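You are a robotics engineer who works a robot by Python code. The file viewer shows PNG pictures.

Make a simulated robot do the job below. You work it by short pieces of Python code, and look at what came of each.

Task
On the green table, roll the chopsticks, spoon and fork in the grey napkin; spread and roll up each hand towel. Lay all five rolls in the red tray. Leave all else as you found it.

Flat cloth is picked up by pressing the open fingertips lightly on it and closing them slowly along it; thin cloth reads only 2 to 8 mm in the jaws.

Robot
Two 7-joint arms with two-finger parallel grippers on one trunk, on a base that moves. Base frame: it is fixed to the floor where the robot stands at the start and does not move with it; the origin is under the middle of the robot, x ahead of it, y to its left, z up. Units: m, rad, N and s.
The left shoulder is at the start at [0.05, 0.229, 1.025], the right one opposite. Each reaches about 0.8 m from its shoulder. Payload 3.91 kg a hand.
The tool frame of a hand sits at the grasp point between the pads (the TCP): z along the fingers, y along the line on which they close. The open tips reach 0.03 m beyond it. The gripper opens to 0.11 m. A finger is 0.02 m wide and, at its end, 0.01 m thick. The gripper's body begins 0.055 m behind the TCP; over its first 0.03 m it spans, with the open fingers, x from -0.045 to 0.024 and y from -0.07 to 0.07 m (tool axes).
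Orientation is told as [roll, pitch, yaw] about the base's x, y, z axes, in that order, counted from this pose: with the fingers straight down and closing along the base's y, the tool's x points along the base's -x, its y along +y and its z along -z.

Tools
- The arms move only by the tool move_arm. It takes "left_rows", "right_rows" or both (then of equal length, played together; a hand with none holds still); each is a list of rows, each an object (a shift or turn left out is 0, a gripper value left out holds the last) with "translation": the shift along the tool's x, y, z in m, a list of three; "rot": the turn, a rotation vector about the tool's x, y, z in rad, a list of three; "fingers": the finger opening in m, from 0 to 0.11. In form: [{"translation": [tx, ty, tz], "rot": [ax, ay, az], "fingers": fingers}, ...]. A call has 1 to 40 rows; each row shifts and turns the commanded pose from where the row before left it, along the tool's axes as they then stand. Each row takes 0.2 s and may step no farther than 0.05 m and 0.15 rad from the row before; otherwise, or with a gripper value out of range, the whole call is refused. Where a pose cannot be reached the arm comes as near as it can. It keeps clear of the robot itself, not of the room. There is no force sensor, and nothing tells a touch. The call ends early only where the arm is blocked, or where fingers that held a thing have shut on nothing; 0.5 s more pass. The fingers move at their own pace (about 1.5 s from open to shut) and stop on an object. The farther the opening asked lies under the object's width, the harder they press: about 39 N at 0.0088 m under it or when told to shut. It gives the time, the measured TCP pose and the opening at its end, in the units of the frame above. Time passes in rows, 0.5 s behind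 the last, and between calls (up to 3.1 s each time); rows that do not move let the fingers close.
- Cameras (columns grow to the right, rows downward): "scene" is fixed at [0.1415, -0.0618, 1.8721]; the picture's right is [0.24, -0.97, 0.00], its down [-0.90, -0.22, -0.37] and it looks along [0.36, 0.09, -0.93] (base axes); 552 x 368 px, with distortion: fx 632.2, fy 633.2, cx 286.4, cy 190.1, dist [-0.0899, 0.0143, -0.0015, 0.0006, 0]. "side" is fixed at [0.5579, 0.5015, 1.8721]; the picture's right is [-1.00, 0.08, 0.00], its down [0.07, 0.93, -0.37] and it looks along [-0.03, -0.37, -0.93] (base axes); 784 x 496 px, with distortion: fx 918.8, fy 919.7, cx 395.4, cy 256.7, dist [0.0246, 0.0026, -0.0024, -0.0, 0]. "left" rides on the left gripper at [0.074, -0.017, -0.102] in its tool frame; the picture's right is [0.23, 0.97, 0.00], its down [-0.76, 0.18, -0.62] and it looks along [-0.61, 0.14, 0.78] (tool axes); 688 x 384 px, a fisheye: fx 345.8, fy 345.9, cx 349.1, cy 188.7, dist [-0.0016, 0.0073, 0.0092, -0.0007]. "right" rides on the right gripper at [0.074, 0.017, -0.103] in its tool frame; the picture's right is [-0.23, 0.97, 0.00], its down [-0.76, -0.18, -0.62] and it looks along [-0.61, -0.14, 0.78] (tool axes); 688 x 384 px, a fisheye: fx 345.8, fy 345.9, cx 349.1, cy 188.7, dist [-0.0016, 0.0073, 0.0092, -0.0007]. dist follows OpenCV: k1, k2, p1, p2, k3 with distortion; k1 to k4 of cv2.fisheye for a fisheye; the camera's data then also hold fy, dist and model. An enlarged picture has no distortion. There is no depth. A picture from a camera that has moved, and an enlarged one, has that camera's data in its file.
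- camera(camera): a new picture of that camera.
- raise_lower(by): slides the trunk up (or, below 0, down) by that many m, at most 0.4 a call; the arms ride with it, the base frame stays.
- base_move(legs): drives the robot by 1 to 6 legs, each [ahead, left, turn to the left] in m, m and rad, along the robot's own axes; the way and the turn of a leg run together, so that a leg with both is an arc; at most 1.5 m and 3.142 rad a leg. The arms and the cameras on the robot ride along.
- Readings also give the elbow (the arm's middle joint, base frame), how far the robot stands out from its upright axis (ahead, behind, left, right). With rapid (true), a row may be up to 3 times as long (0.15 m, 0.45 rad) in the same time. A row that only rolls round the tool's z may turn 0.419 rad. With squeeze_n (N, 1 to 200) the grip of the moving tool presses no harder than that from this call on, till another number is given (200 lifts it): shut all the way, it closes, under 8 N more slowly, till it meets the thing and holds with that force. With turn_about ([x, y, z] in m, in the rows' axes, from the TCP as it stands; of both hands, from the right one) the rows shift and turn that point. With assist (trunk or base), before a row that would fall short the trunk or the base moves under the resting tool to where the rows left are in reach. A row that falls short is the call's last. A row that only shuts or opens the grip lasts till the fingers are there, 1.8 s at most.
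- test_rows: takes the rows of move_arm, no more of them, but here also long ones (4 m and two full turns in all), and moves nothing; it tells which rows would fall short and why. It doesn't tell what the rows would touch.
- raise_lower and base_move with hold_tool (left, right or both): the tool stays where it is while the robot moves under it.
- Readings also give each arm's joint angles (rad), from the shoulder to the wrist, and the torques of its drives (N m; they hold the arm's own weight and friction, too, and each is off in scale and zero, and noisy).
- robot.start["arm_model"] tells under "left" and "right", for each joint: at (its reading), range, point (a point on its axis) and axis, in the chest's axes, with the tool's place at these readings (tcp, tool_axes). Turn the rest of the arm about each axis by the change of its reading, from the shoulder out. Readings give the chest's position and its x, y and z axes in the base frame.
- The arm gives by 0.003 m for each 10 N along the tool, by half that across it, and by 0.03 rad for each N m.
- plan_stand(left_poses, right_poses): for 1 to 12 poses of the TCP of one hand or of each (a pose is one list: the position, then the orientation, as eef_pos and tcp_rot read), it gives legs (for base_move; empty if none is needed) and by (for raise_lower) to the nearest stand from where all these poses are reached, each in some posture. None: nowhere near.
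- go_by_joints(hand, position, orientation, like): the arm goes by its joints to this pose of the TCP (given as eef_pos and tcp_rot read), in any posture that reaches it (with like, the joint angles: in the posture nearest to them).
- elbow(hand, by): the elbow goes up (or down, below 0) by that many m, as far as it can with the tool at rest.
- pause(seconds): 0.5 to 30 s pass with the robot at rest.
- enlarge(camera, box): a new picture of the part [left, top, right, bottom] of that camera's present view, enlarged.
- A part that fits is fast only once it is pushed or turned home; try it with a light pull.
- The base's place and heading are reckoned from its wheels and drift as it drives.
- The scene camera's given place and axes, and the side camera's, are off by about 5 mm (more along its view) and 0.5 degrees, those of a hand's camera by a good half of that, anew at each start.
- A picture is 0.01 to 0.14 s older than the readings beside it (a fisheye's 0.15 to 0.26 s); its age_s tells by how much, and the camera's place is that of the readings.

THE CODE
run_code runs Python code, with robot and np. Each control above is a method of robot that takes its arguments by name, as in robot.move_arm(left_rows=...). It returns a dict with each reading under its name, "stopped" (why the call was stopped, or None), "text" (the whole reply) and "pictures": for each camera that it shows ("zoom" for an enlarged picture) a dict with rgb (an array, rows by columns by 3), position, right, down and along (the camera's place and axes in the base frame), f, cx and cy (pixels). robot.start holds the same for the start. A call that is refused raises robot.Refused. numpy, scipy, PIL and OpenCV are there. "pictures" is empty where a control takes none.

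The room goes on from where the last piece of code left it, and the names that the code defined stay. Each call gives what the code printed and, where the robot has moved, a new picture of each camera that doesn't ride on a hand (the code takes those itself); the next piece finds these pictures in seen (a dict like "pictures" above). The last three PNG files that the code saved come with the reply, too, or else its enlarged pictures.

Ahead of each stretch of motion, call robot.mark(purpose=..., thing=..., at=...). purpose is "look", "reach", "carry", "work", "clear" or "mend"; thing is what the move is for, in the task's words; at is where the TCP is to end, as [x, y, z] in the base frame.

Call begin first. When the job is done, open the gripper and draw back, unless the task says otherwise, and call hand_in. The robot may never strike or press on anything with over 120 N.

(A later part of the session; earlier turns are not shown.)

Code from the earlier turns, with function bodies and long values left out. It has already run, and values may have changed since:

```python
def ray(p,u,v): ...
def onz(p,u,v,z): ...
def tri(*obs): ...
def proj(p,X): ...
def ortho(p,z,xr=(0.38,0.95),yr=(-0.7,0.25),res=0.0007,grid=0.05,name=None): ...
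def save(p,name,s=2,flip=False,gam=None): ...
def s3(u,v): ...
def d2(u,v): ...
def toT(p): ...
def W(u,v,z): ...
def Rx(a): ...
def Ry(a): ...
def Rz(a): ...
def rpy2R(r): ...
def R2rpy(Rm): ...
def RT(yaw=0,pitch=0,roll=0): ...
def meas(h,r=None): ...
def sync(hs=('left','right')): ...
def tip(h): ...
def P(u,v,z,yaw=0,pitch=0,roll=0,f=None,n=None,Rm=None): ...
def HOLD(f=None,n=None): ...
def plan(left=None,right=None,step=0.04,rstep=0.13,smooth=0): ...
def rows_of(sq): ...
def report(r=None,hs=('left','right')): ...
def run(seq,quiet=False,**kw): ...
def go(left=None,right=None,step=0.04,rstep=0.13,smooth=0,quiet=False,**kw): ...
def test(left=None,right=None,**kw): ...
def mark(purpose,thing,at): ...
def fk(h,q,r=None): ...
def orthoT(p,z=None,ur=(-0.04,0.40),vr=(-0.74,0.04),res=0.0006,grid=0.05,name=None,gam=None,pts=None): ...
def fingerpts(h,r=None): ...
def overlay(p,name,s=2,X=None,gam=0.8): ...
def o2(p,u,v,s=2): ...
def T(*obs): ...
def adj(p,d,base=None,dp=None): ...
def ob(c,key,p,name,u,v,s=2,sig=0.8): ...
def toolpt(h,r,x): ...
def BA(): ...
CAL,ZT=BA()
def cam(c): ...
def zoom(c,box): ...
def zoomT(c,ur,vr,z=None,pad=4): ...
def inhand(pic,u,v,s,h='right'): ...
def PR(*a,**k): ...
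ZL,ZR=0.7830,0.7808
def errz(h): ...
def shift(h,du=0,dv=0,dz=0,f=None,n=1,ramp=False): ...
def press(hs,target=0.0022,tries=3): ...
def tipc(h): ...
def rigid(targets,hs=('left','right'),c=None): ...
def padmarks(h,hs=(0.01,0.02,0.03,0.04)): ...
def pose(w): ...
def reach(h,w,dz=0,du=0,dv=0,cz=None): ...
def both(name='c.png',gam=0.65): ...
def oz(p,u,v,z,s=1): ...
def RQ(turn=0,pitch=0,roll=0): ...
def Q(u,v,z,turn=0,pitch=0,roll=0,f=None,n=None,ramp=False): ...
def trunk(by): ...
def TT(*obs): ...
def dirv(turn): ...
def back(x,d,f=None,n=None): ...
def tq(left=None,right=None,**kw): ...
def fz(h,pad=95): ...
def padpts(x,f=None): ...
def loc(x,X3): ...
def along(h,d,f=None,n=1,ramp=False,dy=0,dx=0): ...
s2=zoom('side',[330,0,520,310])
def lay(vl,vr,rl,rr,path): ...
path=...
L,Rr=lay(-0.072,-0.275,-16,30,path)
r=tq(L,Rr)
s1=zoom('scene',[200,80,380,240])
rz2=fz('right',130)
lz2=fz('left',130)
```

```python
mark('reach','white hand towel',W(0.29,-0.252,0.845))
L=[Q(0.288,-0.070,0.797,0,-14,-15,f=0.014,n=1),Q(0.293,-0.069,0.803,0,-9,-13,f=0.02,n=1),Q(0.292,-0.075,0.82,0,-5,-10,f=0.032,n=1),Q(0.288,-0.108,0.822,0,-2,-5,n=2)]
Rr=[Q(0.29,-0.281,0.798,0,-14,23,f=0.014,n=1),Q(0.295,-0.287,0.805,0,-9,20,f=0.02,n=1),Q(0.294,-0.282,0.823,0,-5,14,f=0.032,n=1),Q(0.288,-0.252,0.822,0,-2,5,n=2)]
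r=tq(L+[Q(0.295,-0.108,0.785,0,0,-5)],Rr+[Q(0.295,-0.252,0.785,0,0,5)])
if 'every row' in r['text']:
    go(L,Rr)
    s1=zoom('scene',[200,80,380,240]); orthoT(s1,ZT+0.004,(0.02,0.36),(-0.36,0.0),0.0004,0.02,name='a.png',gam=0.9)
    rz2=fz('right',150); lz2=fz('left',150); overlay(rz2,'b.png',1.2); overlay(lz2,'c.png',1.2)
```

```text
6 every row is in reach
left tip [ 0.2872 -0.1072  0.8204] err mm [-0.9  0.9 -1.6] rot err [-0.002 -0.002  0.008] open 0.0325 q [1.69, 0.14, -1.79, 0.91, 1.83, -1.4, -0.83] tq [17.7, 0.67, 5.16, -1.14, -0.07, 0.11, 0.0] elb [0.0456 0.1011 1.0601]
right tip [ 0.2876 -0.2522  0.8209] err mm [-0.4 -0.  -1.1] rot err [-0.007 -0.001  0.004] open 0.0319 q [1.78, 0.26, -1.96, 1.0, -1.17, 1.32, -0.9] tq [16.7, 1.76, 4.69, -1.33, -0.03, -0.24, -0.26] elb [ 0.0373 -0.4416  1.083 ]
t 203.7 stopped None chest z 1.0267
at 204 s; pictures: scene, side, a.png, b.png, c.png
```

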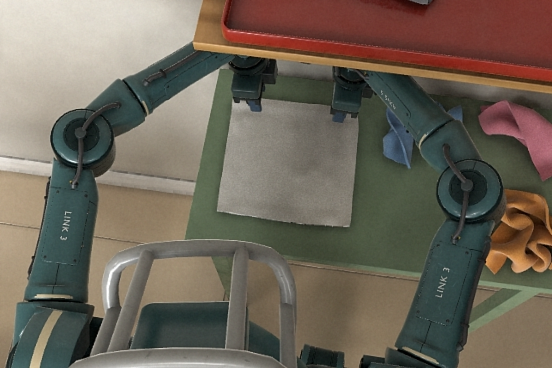

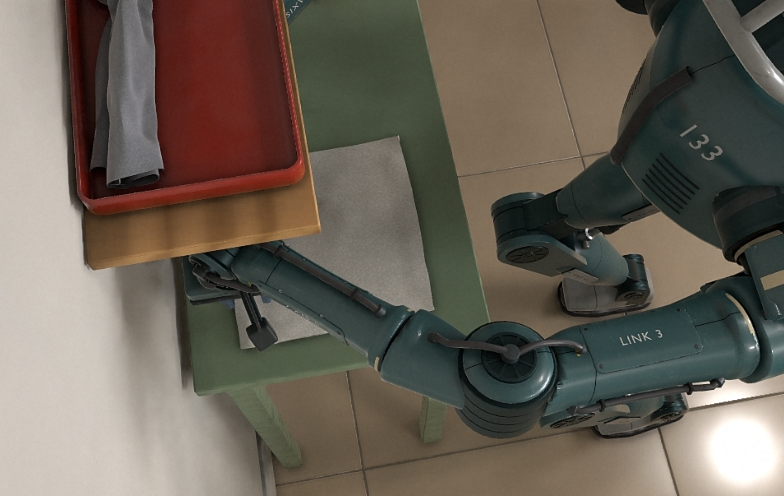

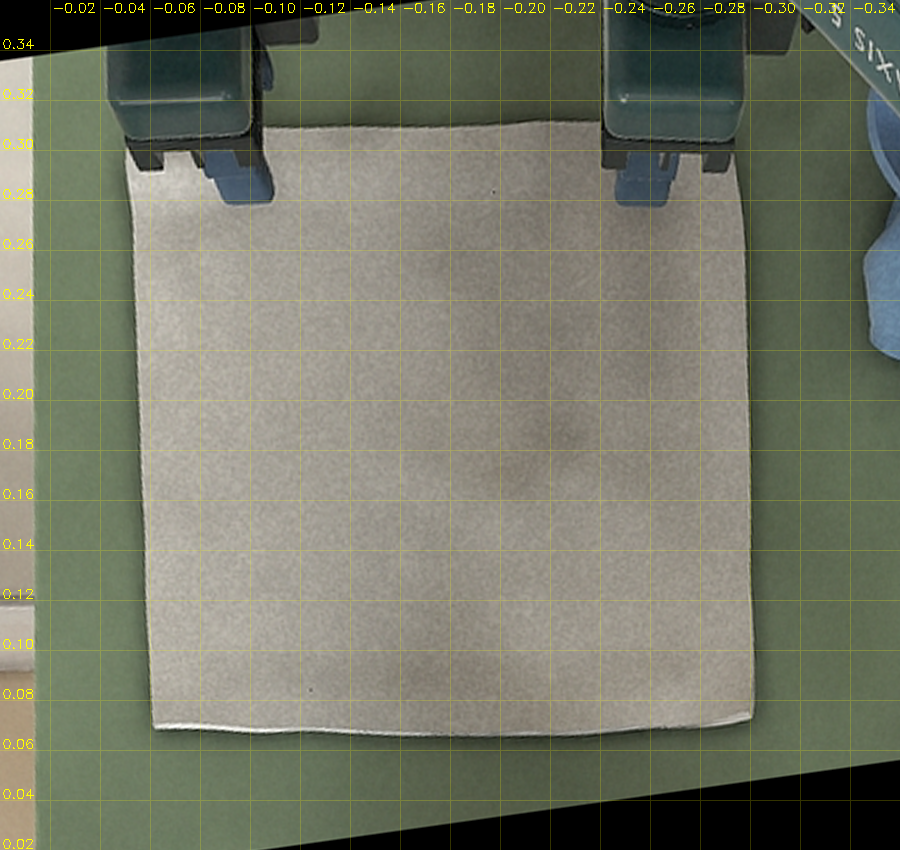

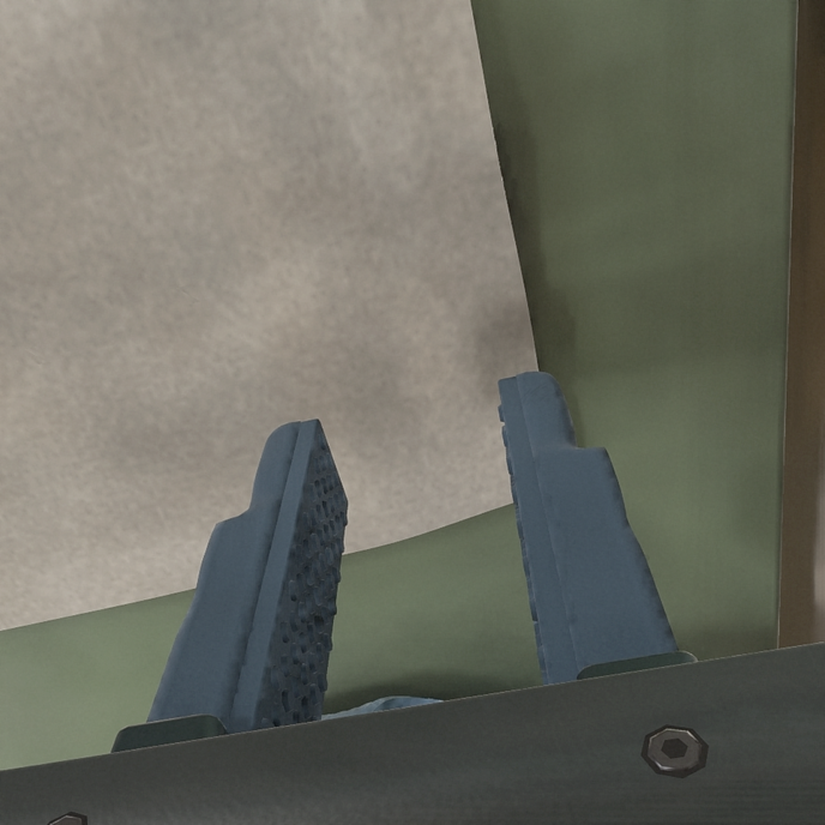

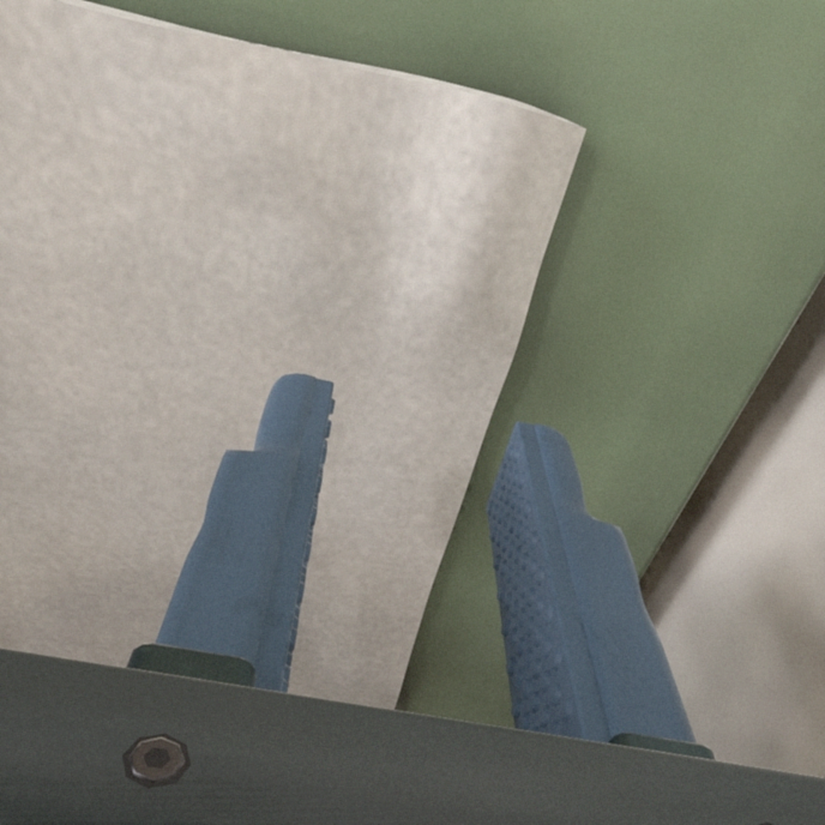

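```python
print([oz(lz2,*p,ZL+0.004,1.2).tolist() for p in [(585,129),(515,355),(450,530),(398,708)]])
print([oz(rz2,*p,ZR+0.004,1.2).tolist() for p in [(472,2),(510,225),(538,368),(510,506),(350,553)]])
```

```text
[[0.3076, -0.0566, 0.787], [0.3098, -0.1023, 0.787], [0.3095, -0.1547, 0.787], [0.3137, -0.2345, 0.787]]
[[0.3139, -0.1874, 0.7848], [0.3144, -0.226, 0.7848], [0.3157, -0.2575, 0.7848], [0.3036, -0.2915, 0.7848], [0.2606, -0.2955, 0.7848]]
at 204 s; pictures: none, as the robot has not moved
```

```python
mark('reach','white hand towel',W(0.296,-0.252,0.812))
go([Q(0.2905,-0.108,0.795,0,0,-5,n=2),Q(0.2905,-0.108,ZL+0.001,0,0.1,-5,n=2)],[Q(0.2965,-0.252,0.793,0,0.3,5,n=2),Q(0.2965,-0.252,ZR+0.0003,0,0.4,5,n=2)])
rz2=fz('right',110); lz2=fz('left',110); overlay(rz2,'b.png',1.2); overlay(lz2,'c.png',1.2)
```

```text
left tip [ 0.29   -0.1071  0.7865] err mm [-0.6  1.   2.5] rot err [-0.003 -0.005  0.004] open 0.0325 q [1.62, 0.1, -1.78, 0.81, 1.82, -1.4, -0.88] tq [14.1, -0.59, 3.74, -1.11, -0.09, 0.09, -0.06] elb [0.0474 0.0879 1.0371]
right tip [ 0.2964 -0.2523  0.784 ] err mm [-0.1 -0.3  2.9] rot err [-0.002 -0.003  0.001] open 0.0319 q [1.69, 0.19, -1.96, 0.85, -1.16, 1.33, -0.98] tq [13.58, 0.18, 2.41, -1.29, 0.0, 0.02, -0.25] elb [ 0.044  -0.4232  1.0551]
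t 204.8 stopped None chest z 1.0266
at 205 s; pictures: scene, side, b.png, c.png
```

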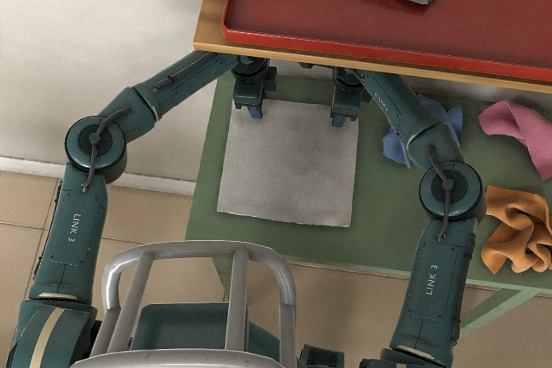

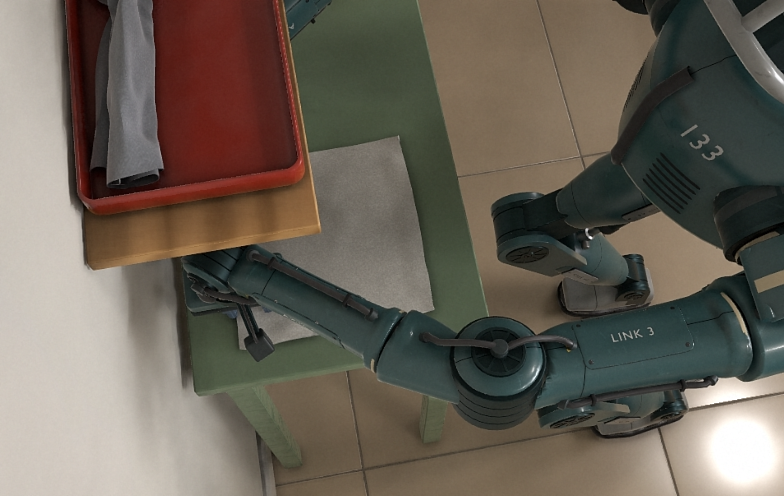

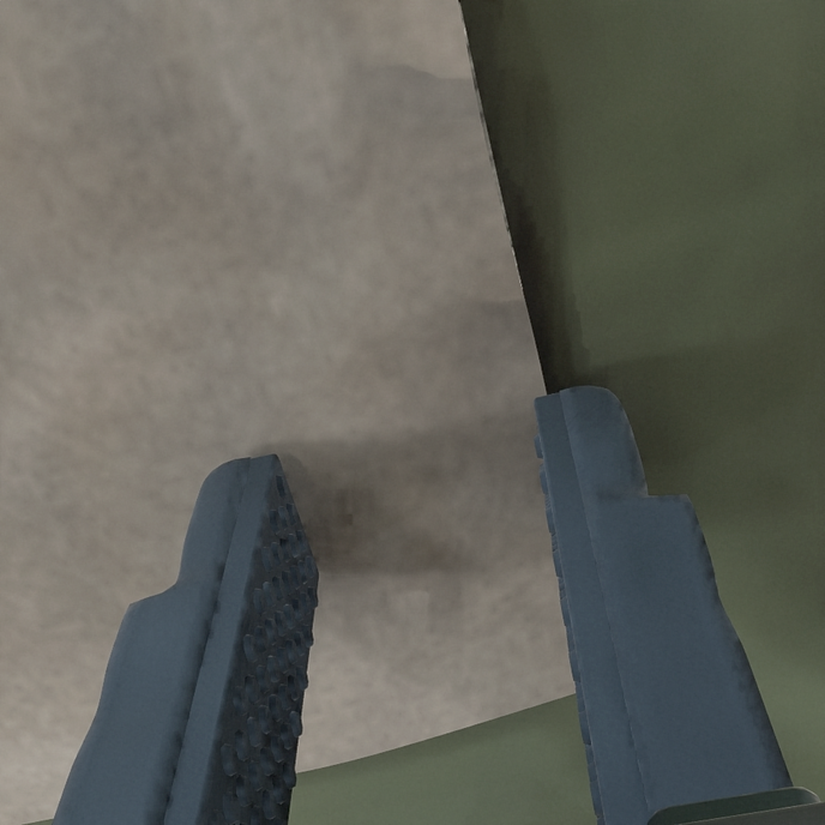

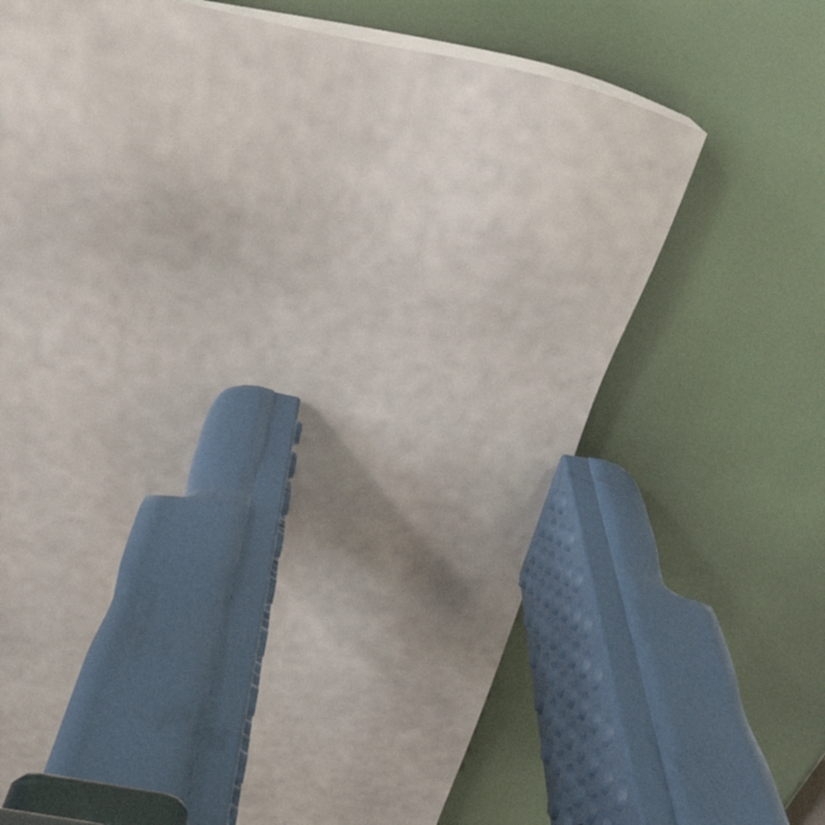

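```python
mark('work','white hand towel',W(0.23,-0.252,0.83))
go([HOLD(f=0,n=1),HOLD(n=1)],[HOLD(f=0,n=1),HOLD(n=1)],squeeze_n=22)
rz2=fz('right',130); lz2=fz('left',130); overlay(rz2,'b.png',1.2); overlay(lz2,'c.png',1.2)
```

```text
left tip [ 0.2894 -0.1075  0.787 ] err mm [-1.2  0.6  3. ] rot err [-0.003 -0.004  0.006] open 0.0044 q [1.62, 0.1, -1.78, 0.81, 1.82, -1.4, -0.88] tq [14.39, 0.45, 3.16, -1.15, -0.24, -0.29, -0.02] elb [0.0476 0.0878 1.0359]
right tip [ 0.2962 -0.252   0.7839] err mm [-0.2 -0.1  2.8] rot err [0.003 0.002 0.002] open 0.0036 q [1.68, 0.19, -1.96, 0.84, -1.16, 1.34, -0.99] tq [13.86, 1.11, 2.47, -1.16, -0.42, -0.34, -0.24] elb [ 0.0443 -0.4222  1.0538]
t 207.2 stopped None chest z 1.0263
at 207 s; pictures: scene, side, b.png, c.png
```

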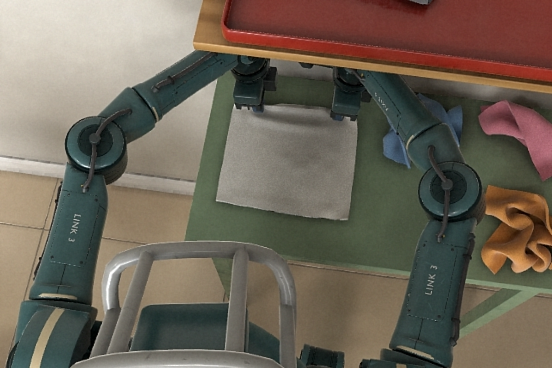

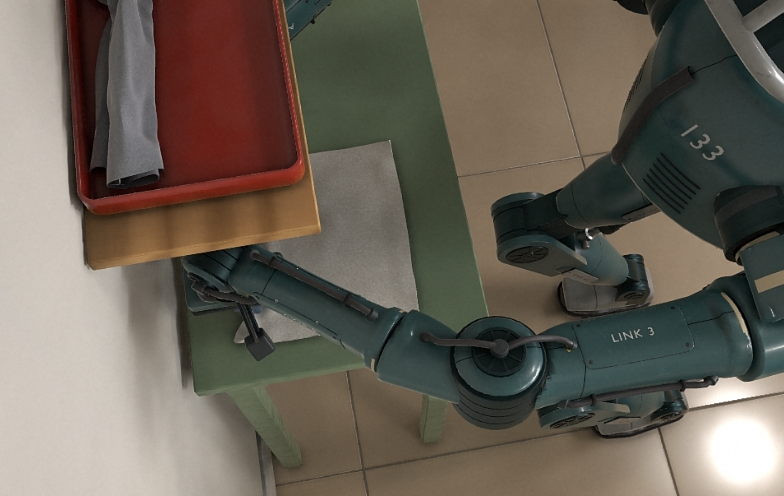

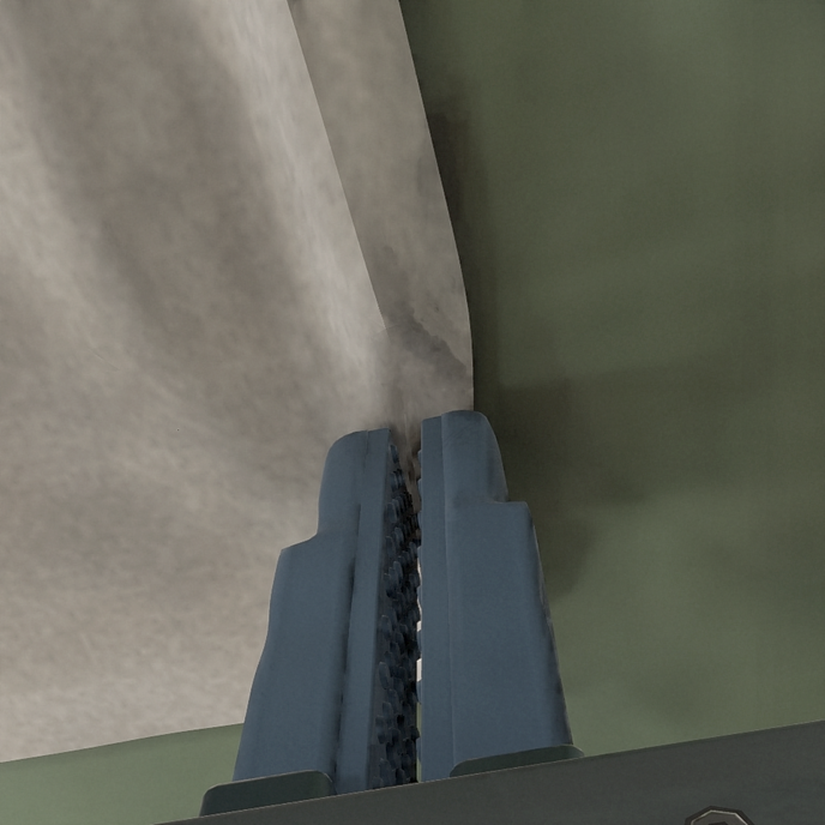

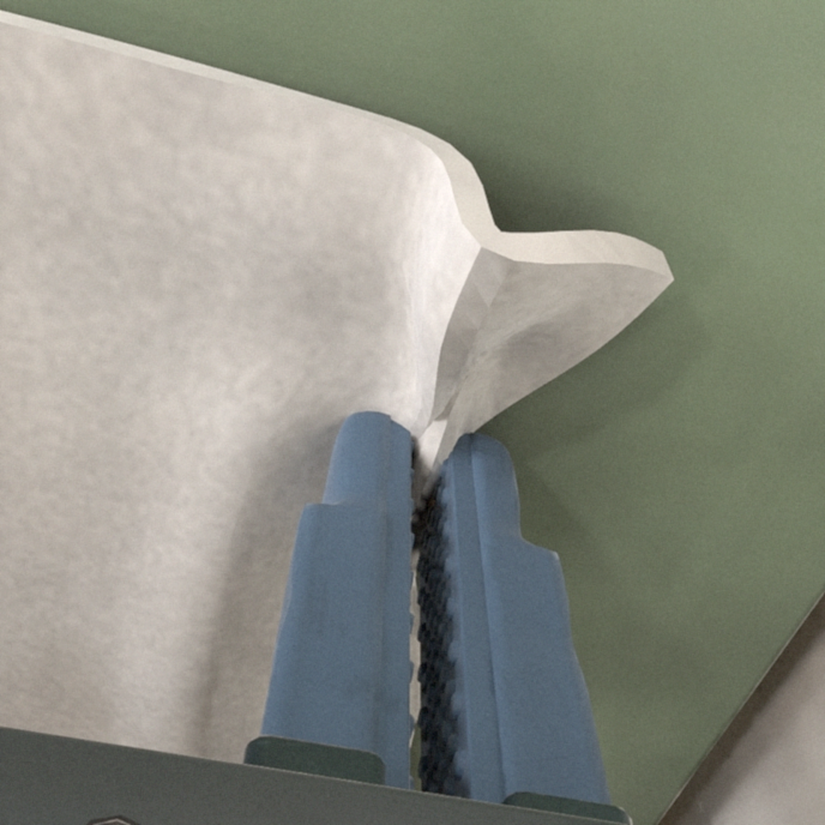

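```python
VL,VR=-0.108,-0.252
def duo(path,du=0.005,rl=-5,rr=5,vl=None,vr=None):
    """path rows: (u,h above table,pitch,f,n[,ramp]) ; right hand gets its own offsets"""
    vl=VL if vl is None else vl; vr=VR if vr is None else vr
    L=[Q(p[0],vl,ZL+p[1],0,p[2],rl,f=p[3],n=p[4],ramp=len(p)>5 and p[5]) for p in path]
    Rr=[Q(p[0]+du,vr,ZR+p[1],0,p[2],rr,f=p[3],n=p[4],ramp=len(p)>5 and p[5]) for p in path]
    return L,Rr
def look(pad=150,ur=(0.02,0.36),vr=(-0.36,0.0)):
    global s1,rz2,lz2
    s1=zoomT('scene',ur,vr); orthoT(s1,ZT+0.01,ur,vr,0.0004,0.02,name='a.png',gam=0.9)
    rz2=fz('right',pad); lz2=fz('left',pad); overlay(rz2,'b.png',1.2); overlay(lz2,'c.png',1.2)
L,Rr=duo([(0.288,0.012,-3,None,1),(0.272,0.030,-14,None,2),(0.245,0.040,-28,None,2),(0.205,0.034,-42,None,3)])
r=tq(L,Rr)
if 'every row' in r['text']:
    go(L,Rr,smooth=1); look(170)
```

```text
8 every row is in reach
left tip [ 0.2039 -0.1073  0.8167] err mm [-1.1  0.7 -0.3] rot err [-0.001 -0.     0.003] open 0.0042 q [1.86, 0.41, -2.04, 2.0, 0.87, -1.13, 0.26] tq [13.77, -0.15, 5.6, -1.59, -0.62, -0.16, -0.07] elb [0.0194 0.184  1.1012]
right tip [ 0.2099 -0.253   0.8135] err mm [-0.1 -1.1 -1.3] rot err [-0.002 -0.     0.003] open 0.0034 q [1.96, 0.55, -2.18, 2.07, -2.31, 1.0, 0.24] tq [12.21, 0.24, 5.35, -1.15, -0.54, 0.1, -0.29] elb [-0.0049 -0.5279  1.1189]
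t 209.2 stopped None chest z 1.0253
at 209 s; pictures: scene, side, a.png, b.png, c.png
```

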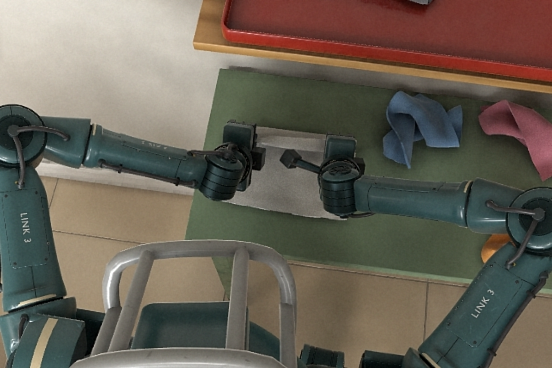

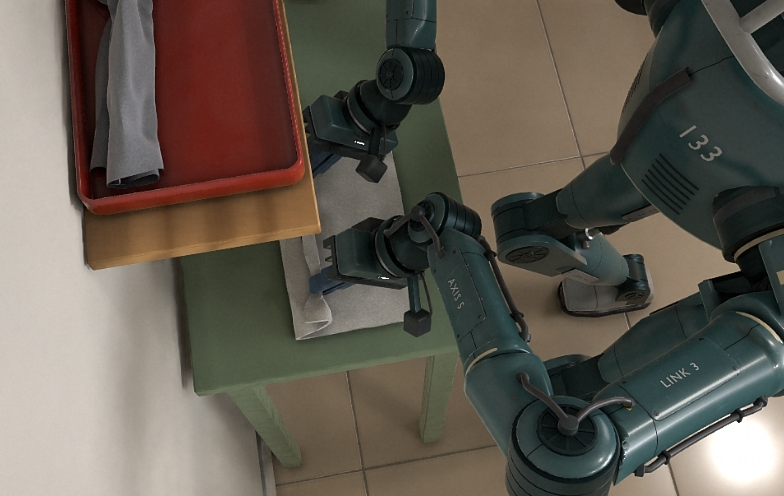

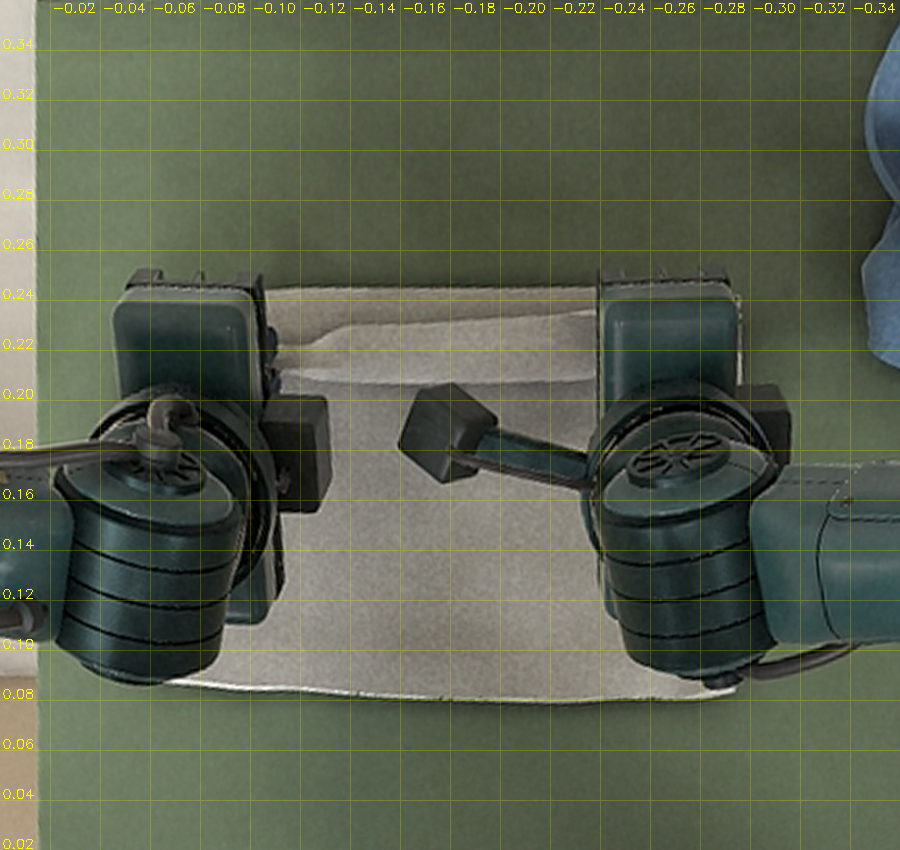

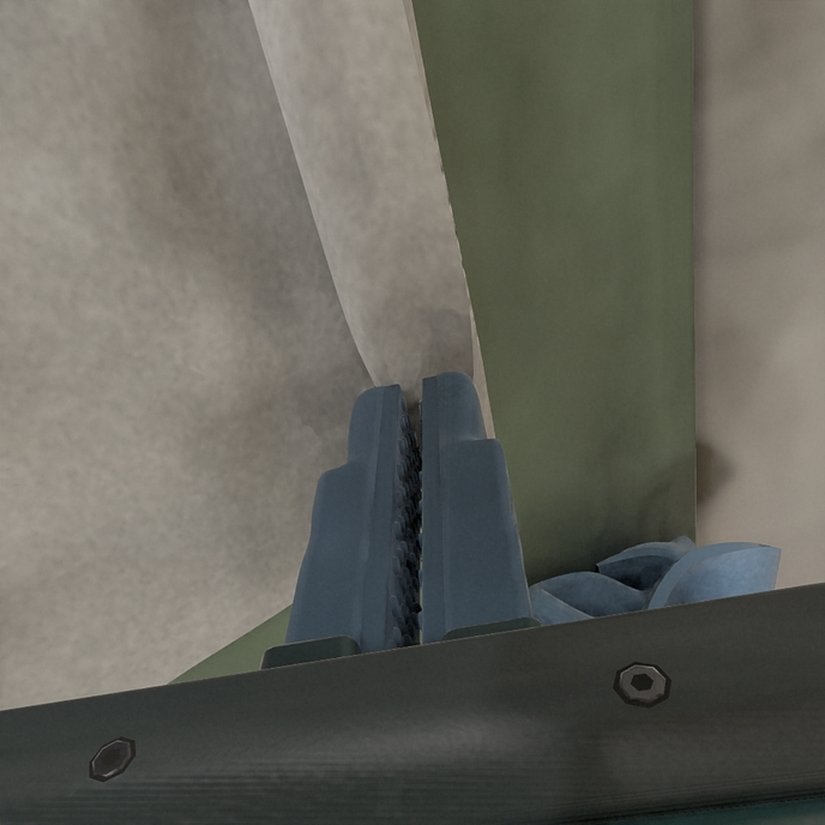

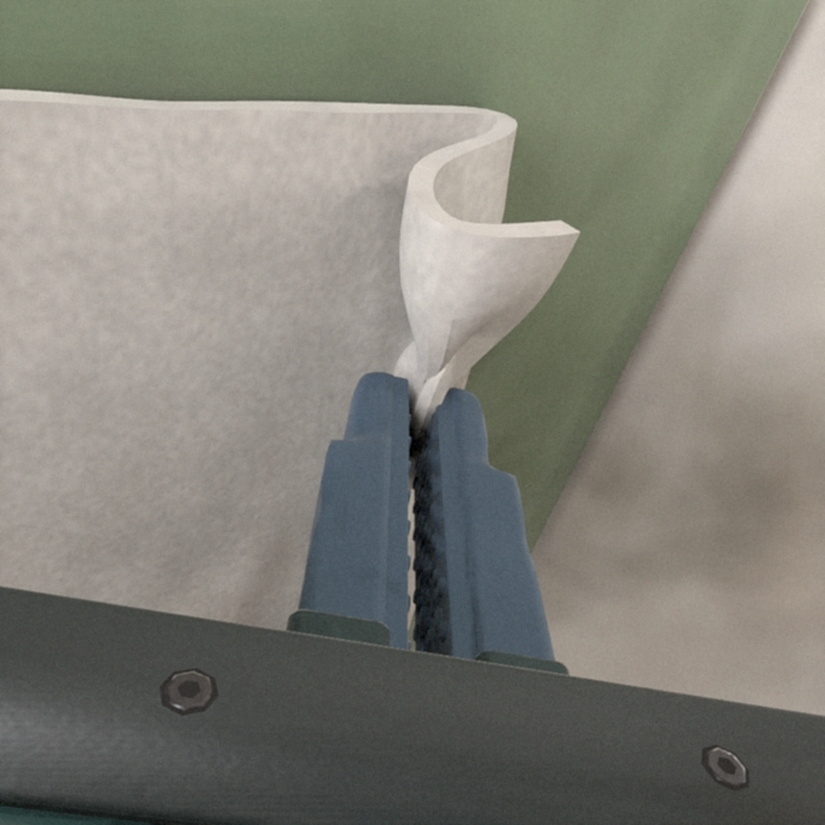

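```python
L,Rr=duo([(0.198,0.028,-42,0.016,1),(0.190,0.034,-36,0.024,1),(0.182,0.048,-24,0.04,2),(0.20,0.055,-6,0.085,3)])
r=tq(L,Rr)
if 'every row' in r['text']:
    go(L,Rr); look(190)
```

```text
7 every row is in reach
left tip [ 0.1995 -0.1075  0.8369] err mm [-0.5  0.6 -1.1] rot err [-0.004 -0.     0.003] open 0.0855 q [1.85, 0.36, -1.86, 1.52, 1.79, -1.27, -0.46] tq [15.95, 0.69, 6.29, -1.51, -0.19, 0.09, 0.02] elb [0.0249 0.1673 1.1011]
right tip [ 0.205  -0.2523  0.8347] err mm [-0.  -0.2 -1.1] rot err [-0.005 -0.     0.001] open 0.0851 q [1.96, 0.46, -2.03, 1.57, -1.26, 1.18, -0.58] tq [14.95, 0.93, 5.17, -1.37, -0.2, -0.24, -0.23] elb [ 0.0053 -0.5029  1.1251]
t 211.2 stopped None chest z 1.0255
at 211 s; pictures: scene, side, a.png, b.png, c.png
```

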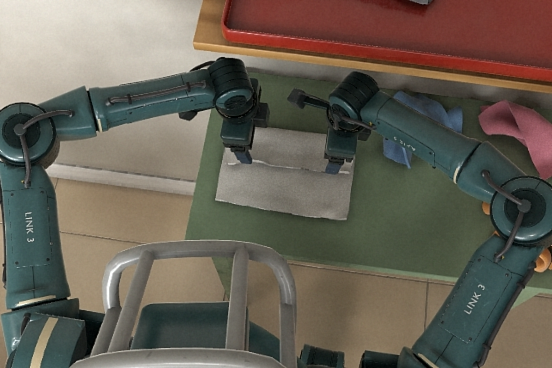

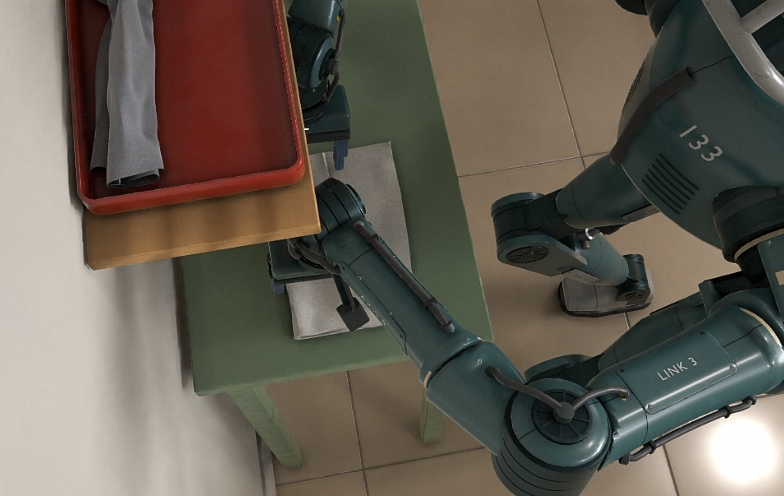

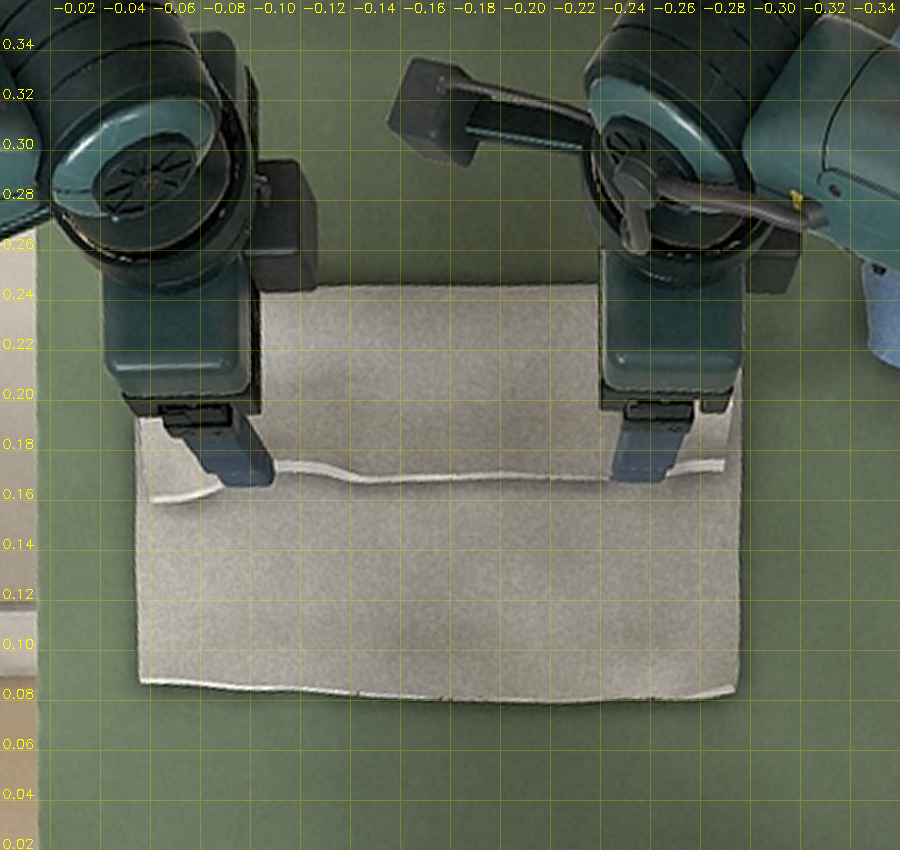

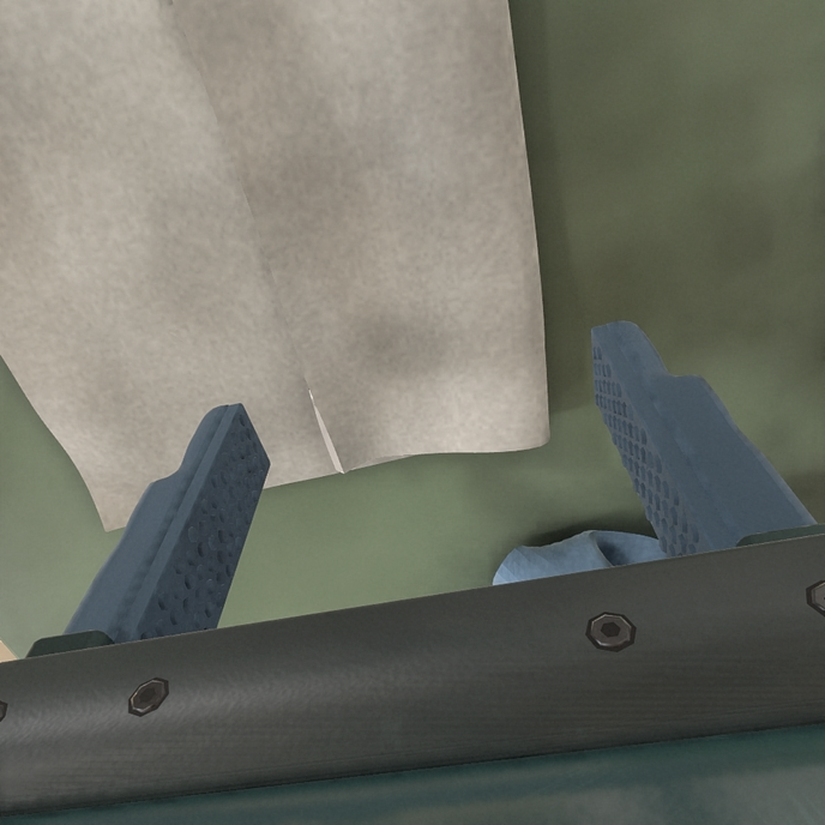

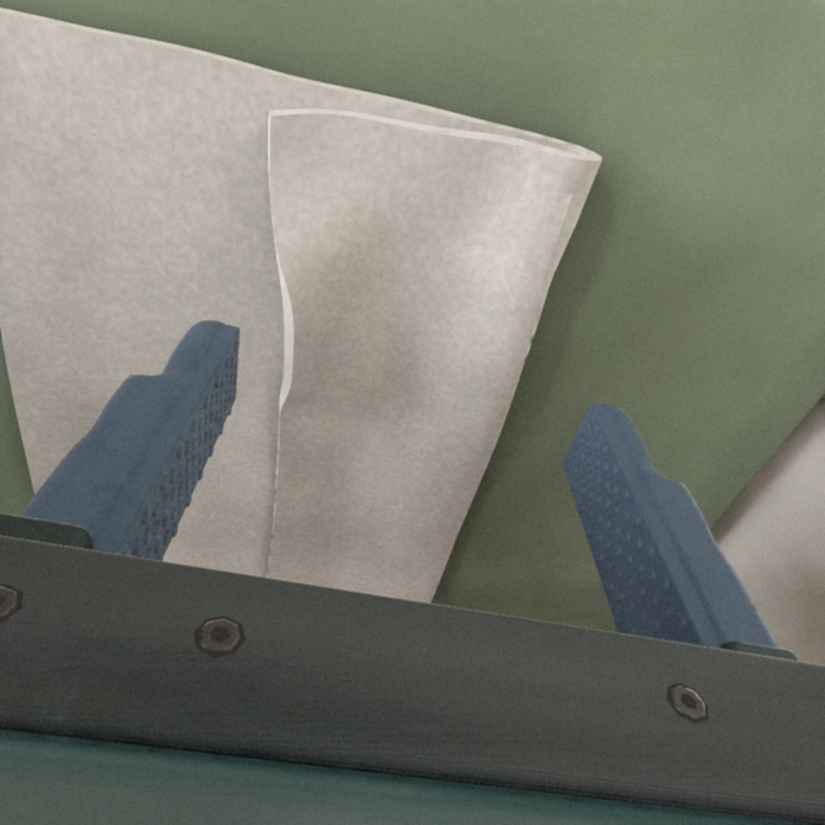

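```python
print([oz(lz2,*p,ZL+0.008,1.2).tolist() for p in [(270,113),(283,330),(268,570),(530,350),(435,600)]])
print([oz(rz2,*p,ZR+0.008,1.2).tolist() for p in [(245,200),(310,392),(343,472),(535,230),(547,400)]])
L,Rr=duo([(0.208,0.025,-1,0.097,2),(0.209,0.0062,0,0.097,2)],du=0.004)
go(L,Rr); look(210)
```

```text
[[0.1581, -0.0638, 0.791], [0.1658, -0.1213, 0.791], [0.1692, -0.2414, 0.791], [0.2448, -0.1141, 0.791], [0.25, -0.2555, 0.791]]
[[0.1719, -0.2035, 0.7888], [0.1708, -0.2618, 0.7888], [0.1722, -0.2939, 0.7888], [0.2499, -0.2307, 0.7888], [0.2473, -0.2857, 0.7888]]
left tip [ 0.2083 -0.1073  0.7879] err mm [-0.9  0.8 -1.3] rot err [-0.001 -0.005  0.003] open 0.0975 q [1.72, 0.31, -1.87, 1.37, 1.81, -1.28, -0.56] tq [15.7, -0.11, 5.78, -1.56, 0.03, -0.1, -0.04] elb [0.0367 0.1521 1.066 ]
right tip [ 0.2132 -0.2519  0.7863] err mm [ 0.   0.3 -0.7] rot err [-0.006 -0.008  0.002] open 0.0973 q [1.83, 0.4, -2.04, 1.42, -1.22, 1.19, -0.67] tq [14.69, 0.91, 5.32, -1.36, -0.14, -0.2, -0.2] elb [ 0.0221 -0.4863  1.092 ]
t 212.5 stopped None chest z 1.0256
at 212 s; pictures: scene, side, a.png, b.png, c.png
```

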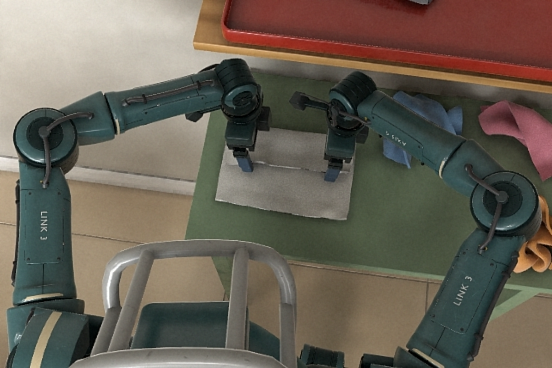

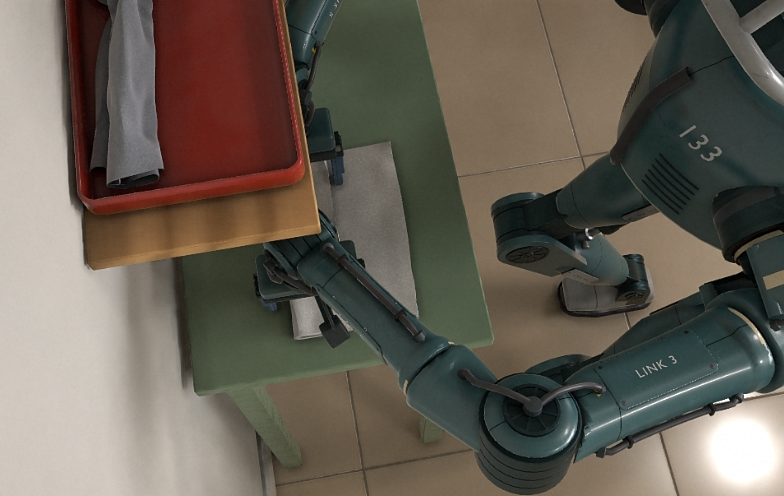

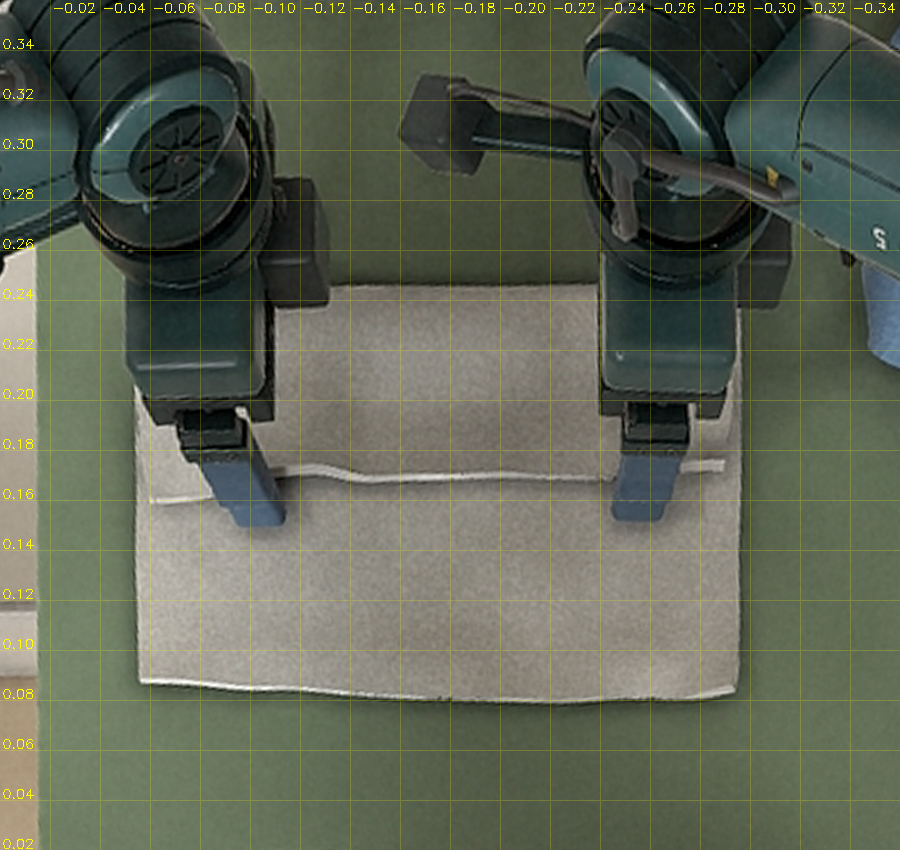

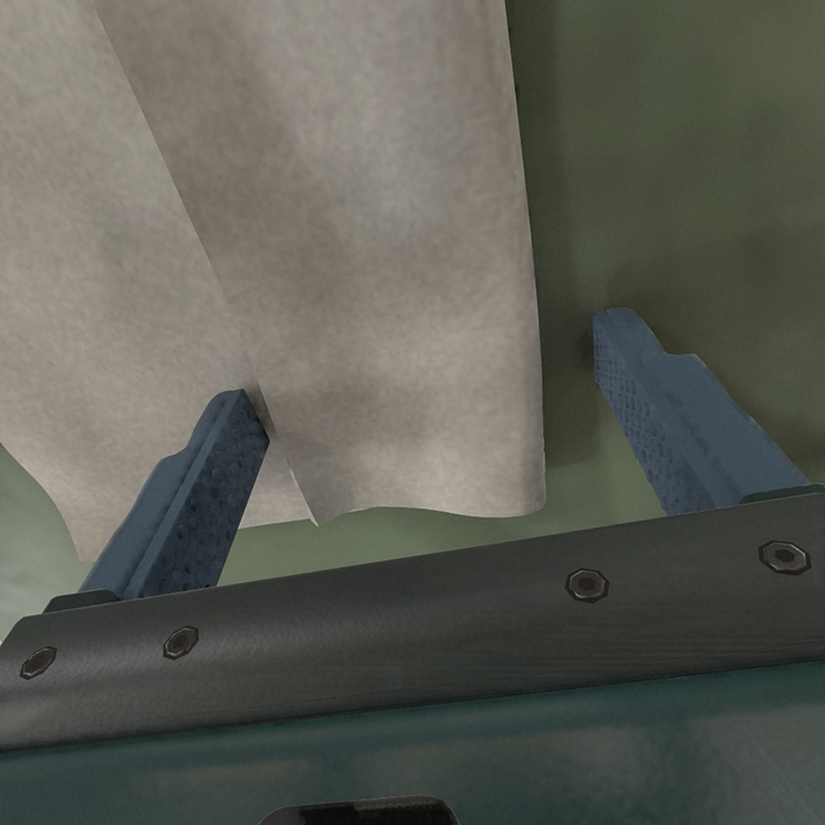

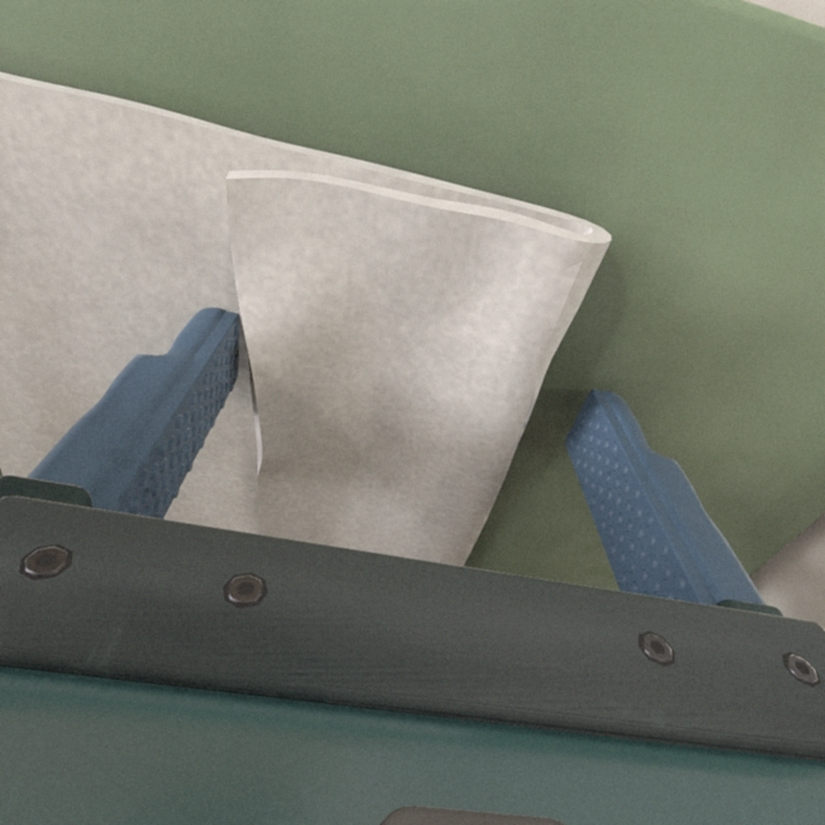

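```python
UF=0.2575
def sq(UF,f,h=0.0065,n=3,pt=0): return (UF-f/2,h,pt,f,n,True)
L,Rr=duo([sq(UF,0.052,n=4)],du=0.004)
go(L,Rr); look(170)
```

```text
left tip [ 0.2312 -0.1073  0.7888] err mm [-0.3  0.8 -0.7] rot err [-0.002 -0.     0.005] open 0.0631 q [1.7, 0.26, -1.85, 1.24, 1.83, -1.31, -0.64] tq [16.5, 0.01, 5.77, -1.41, 0.0, 0.0, -0.03] elb [0.0404 0.1389 1.0589]
right tip [ 0.2351 -0.2524  0.7864] err mm [-0.5 -0.4 -0.9] rot err [ 0.002 -0.004  0.004] open 0.0627 q [1.8, 0.37, -2.02, 1.3, -1.2, 1.22, -0.75] tq [15.04, 0.43, 5.35, -1.9, 0.09, -0.07, -0.33] elb [ 0.0281 -0.4759  1.0841]
t 214.0 stopped None chest z 1.0255
at 214 s; pictures: scene, side, a.png, b.png, c.png
```

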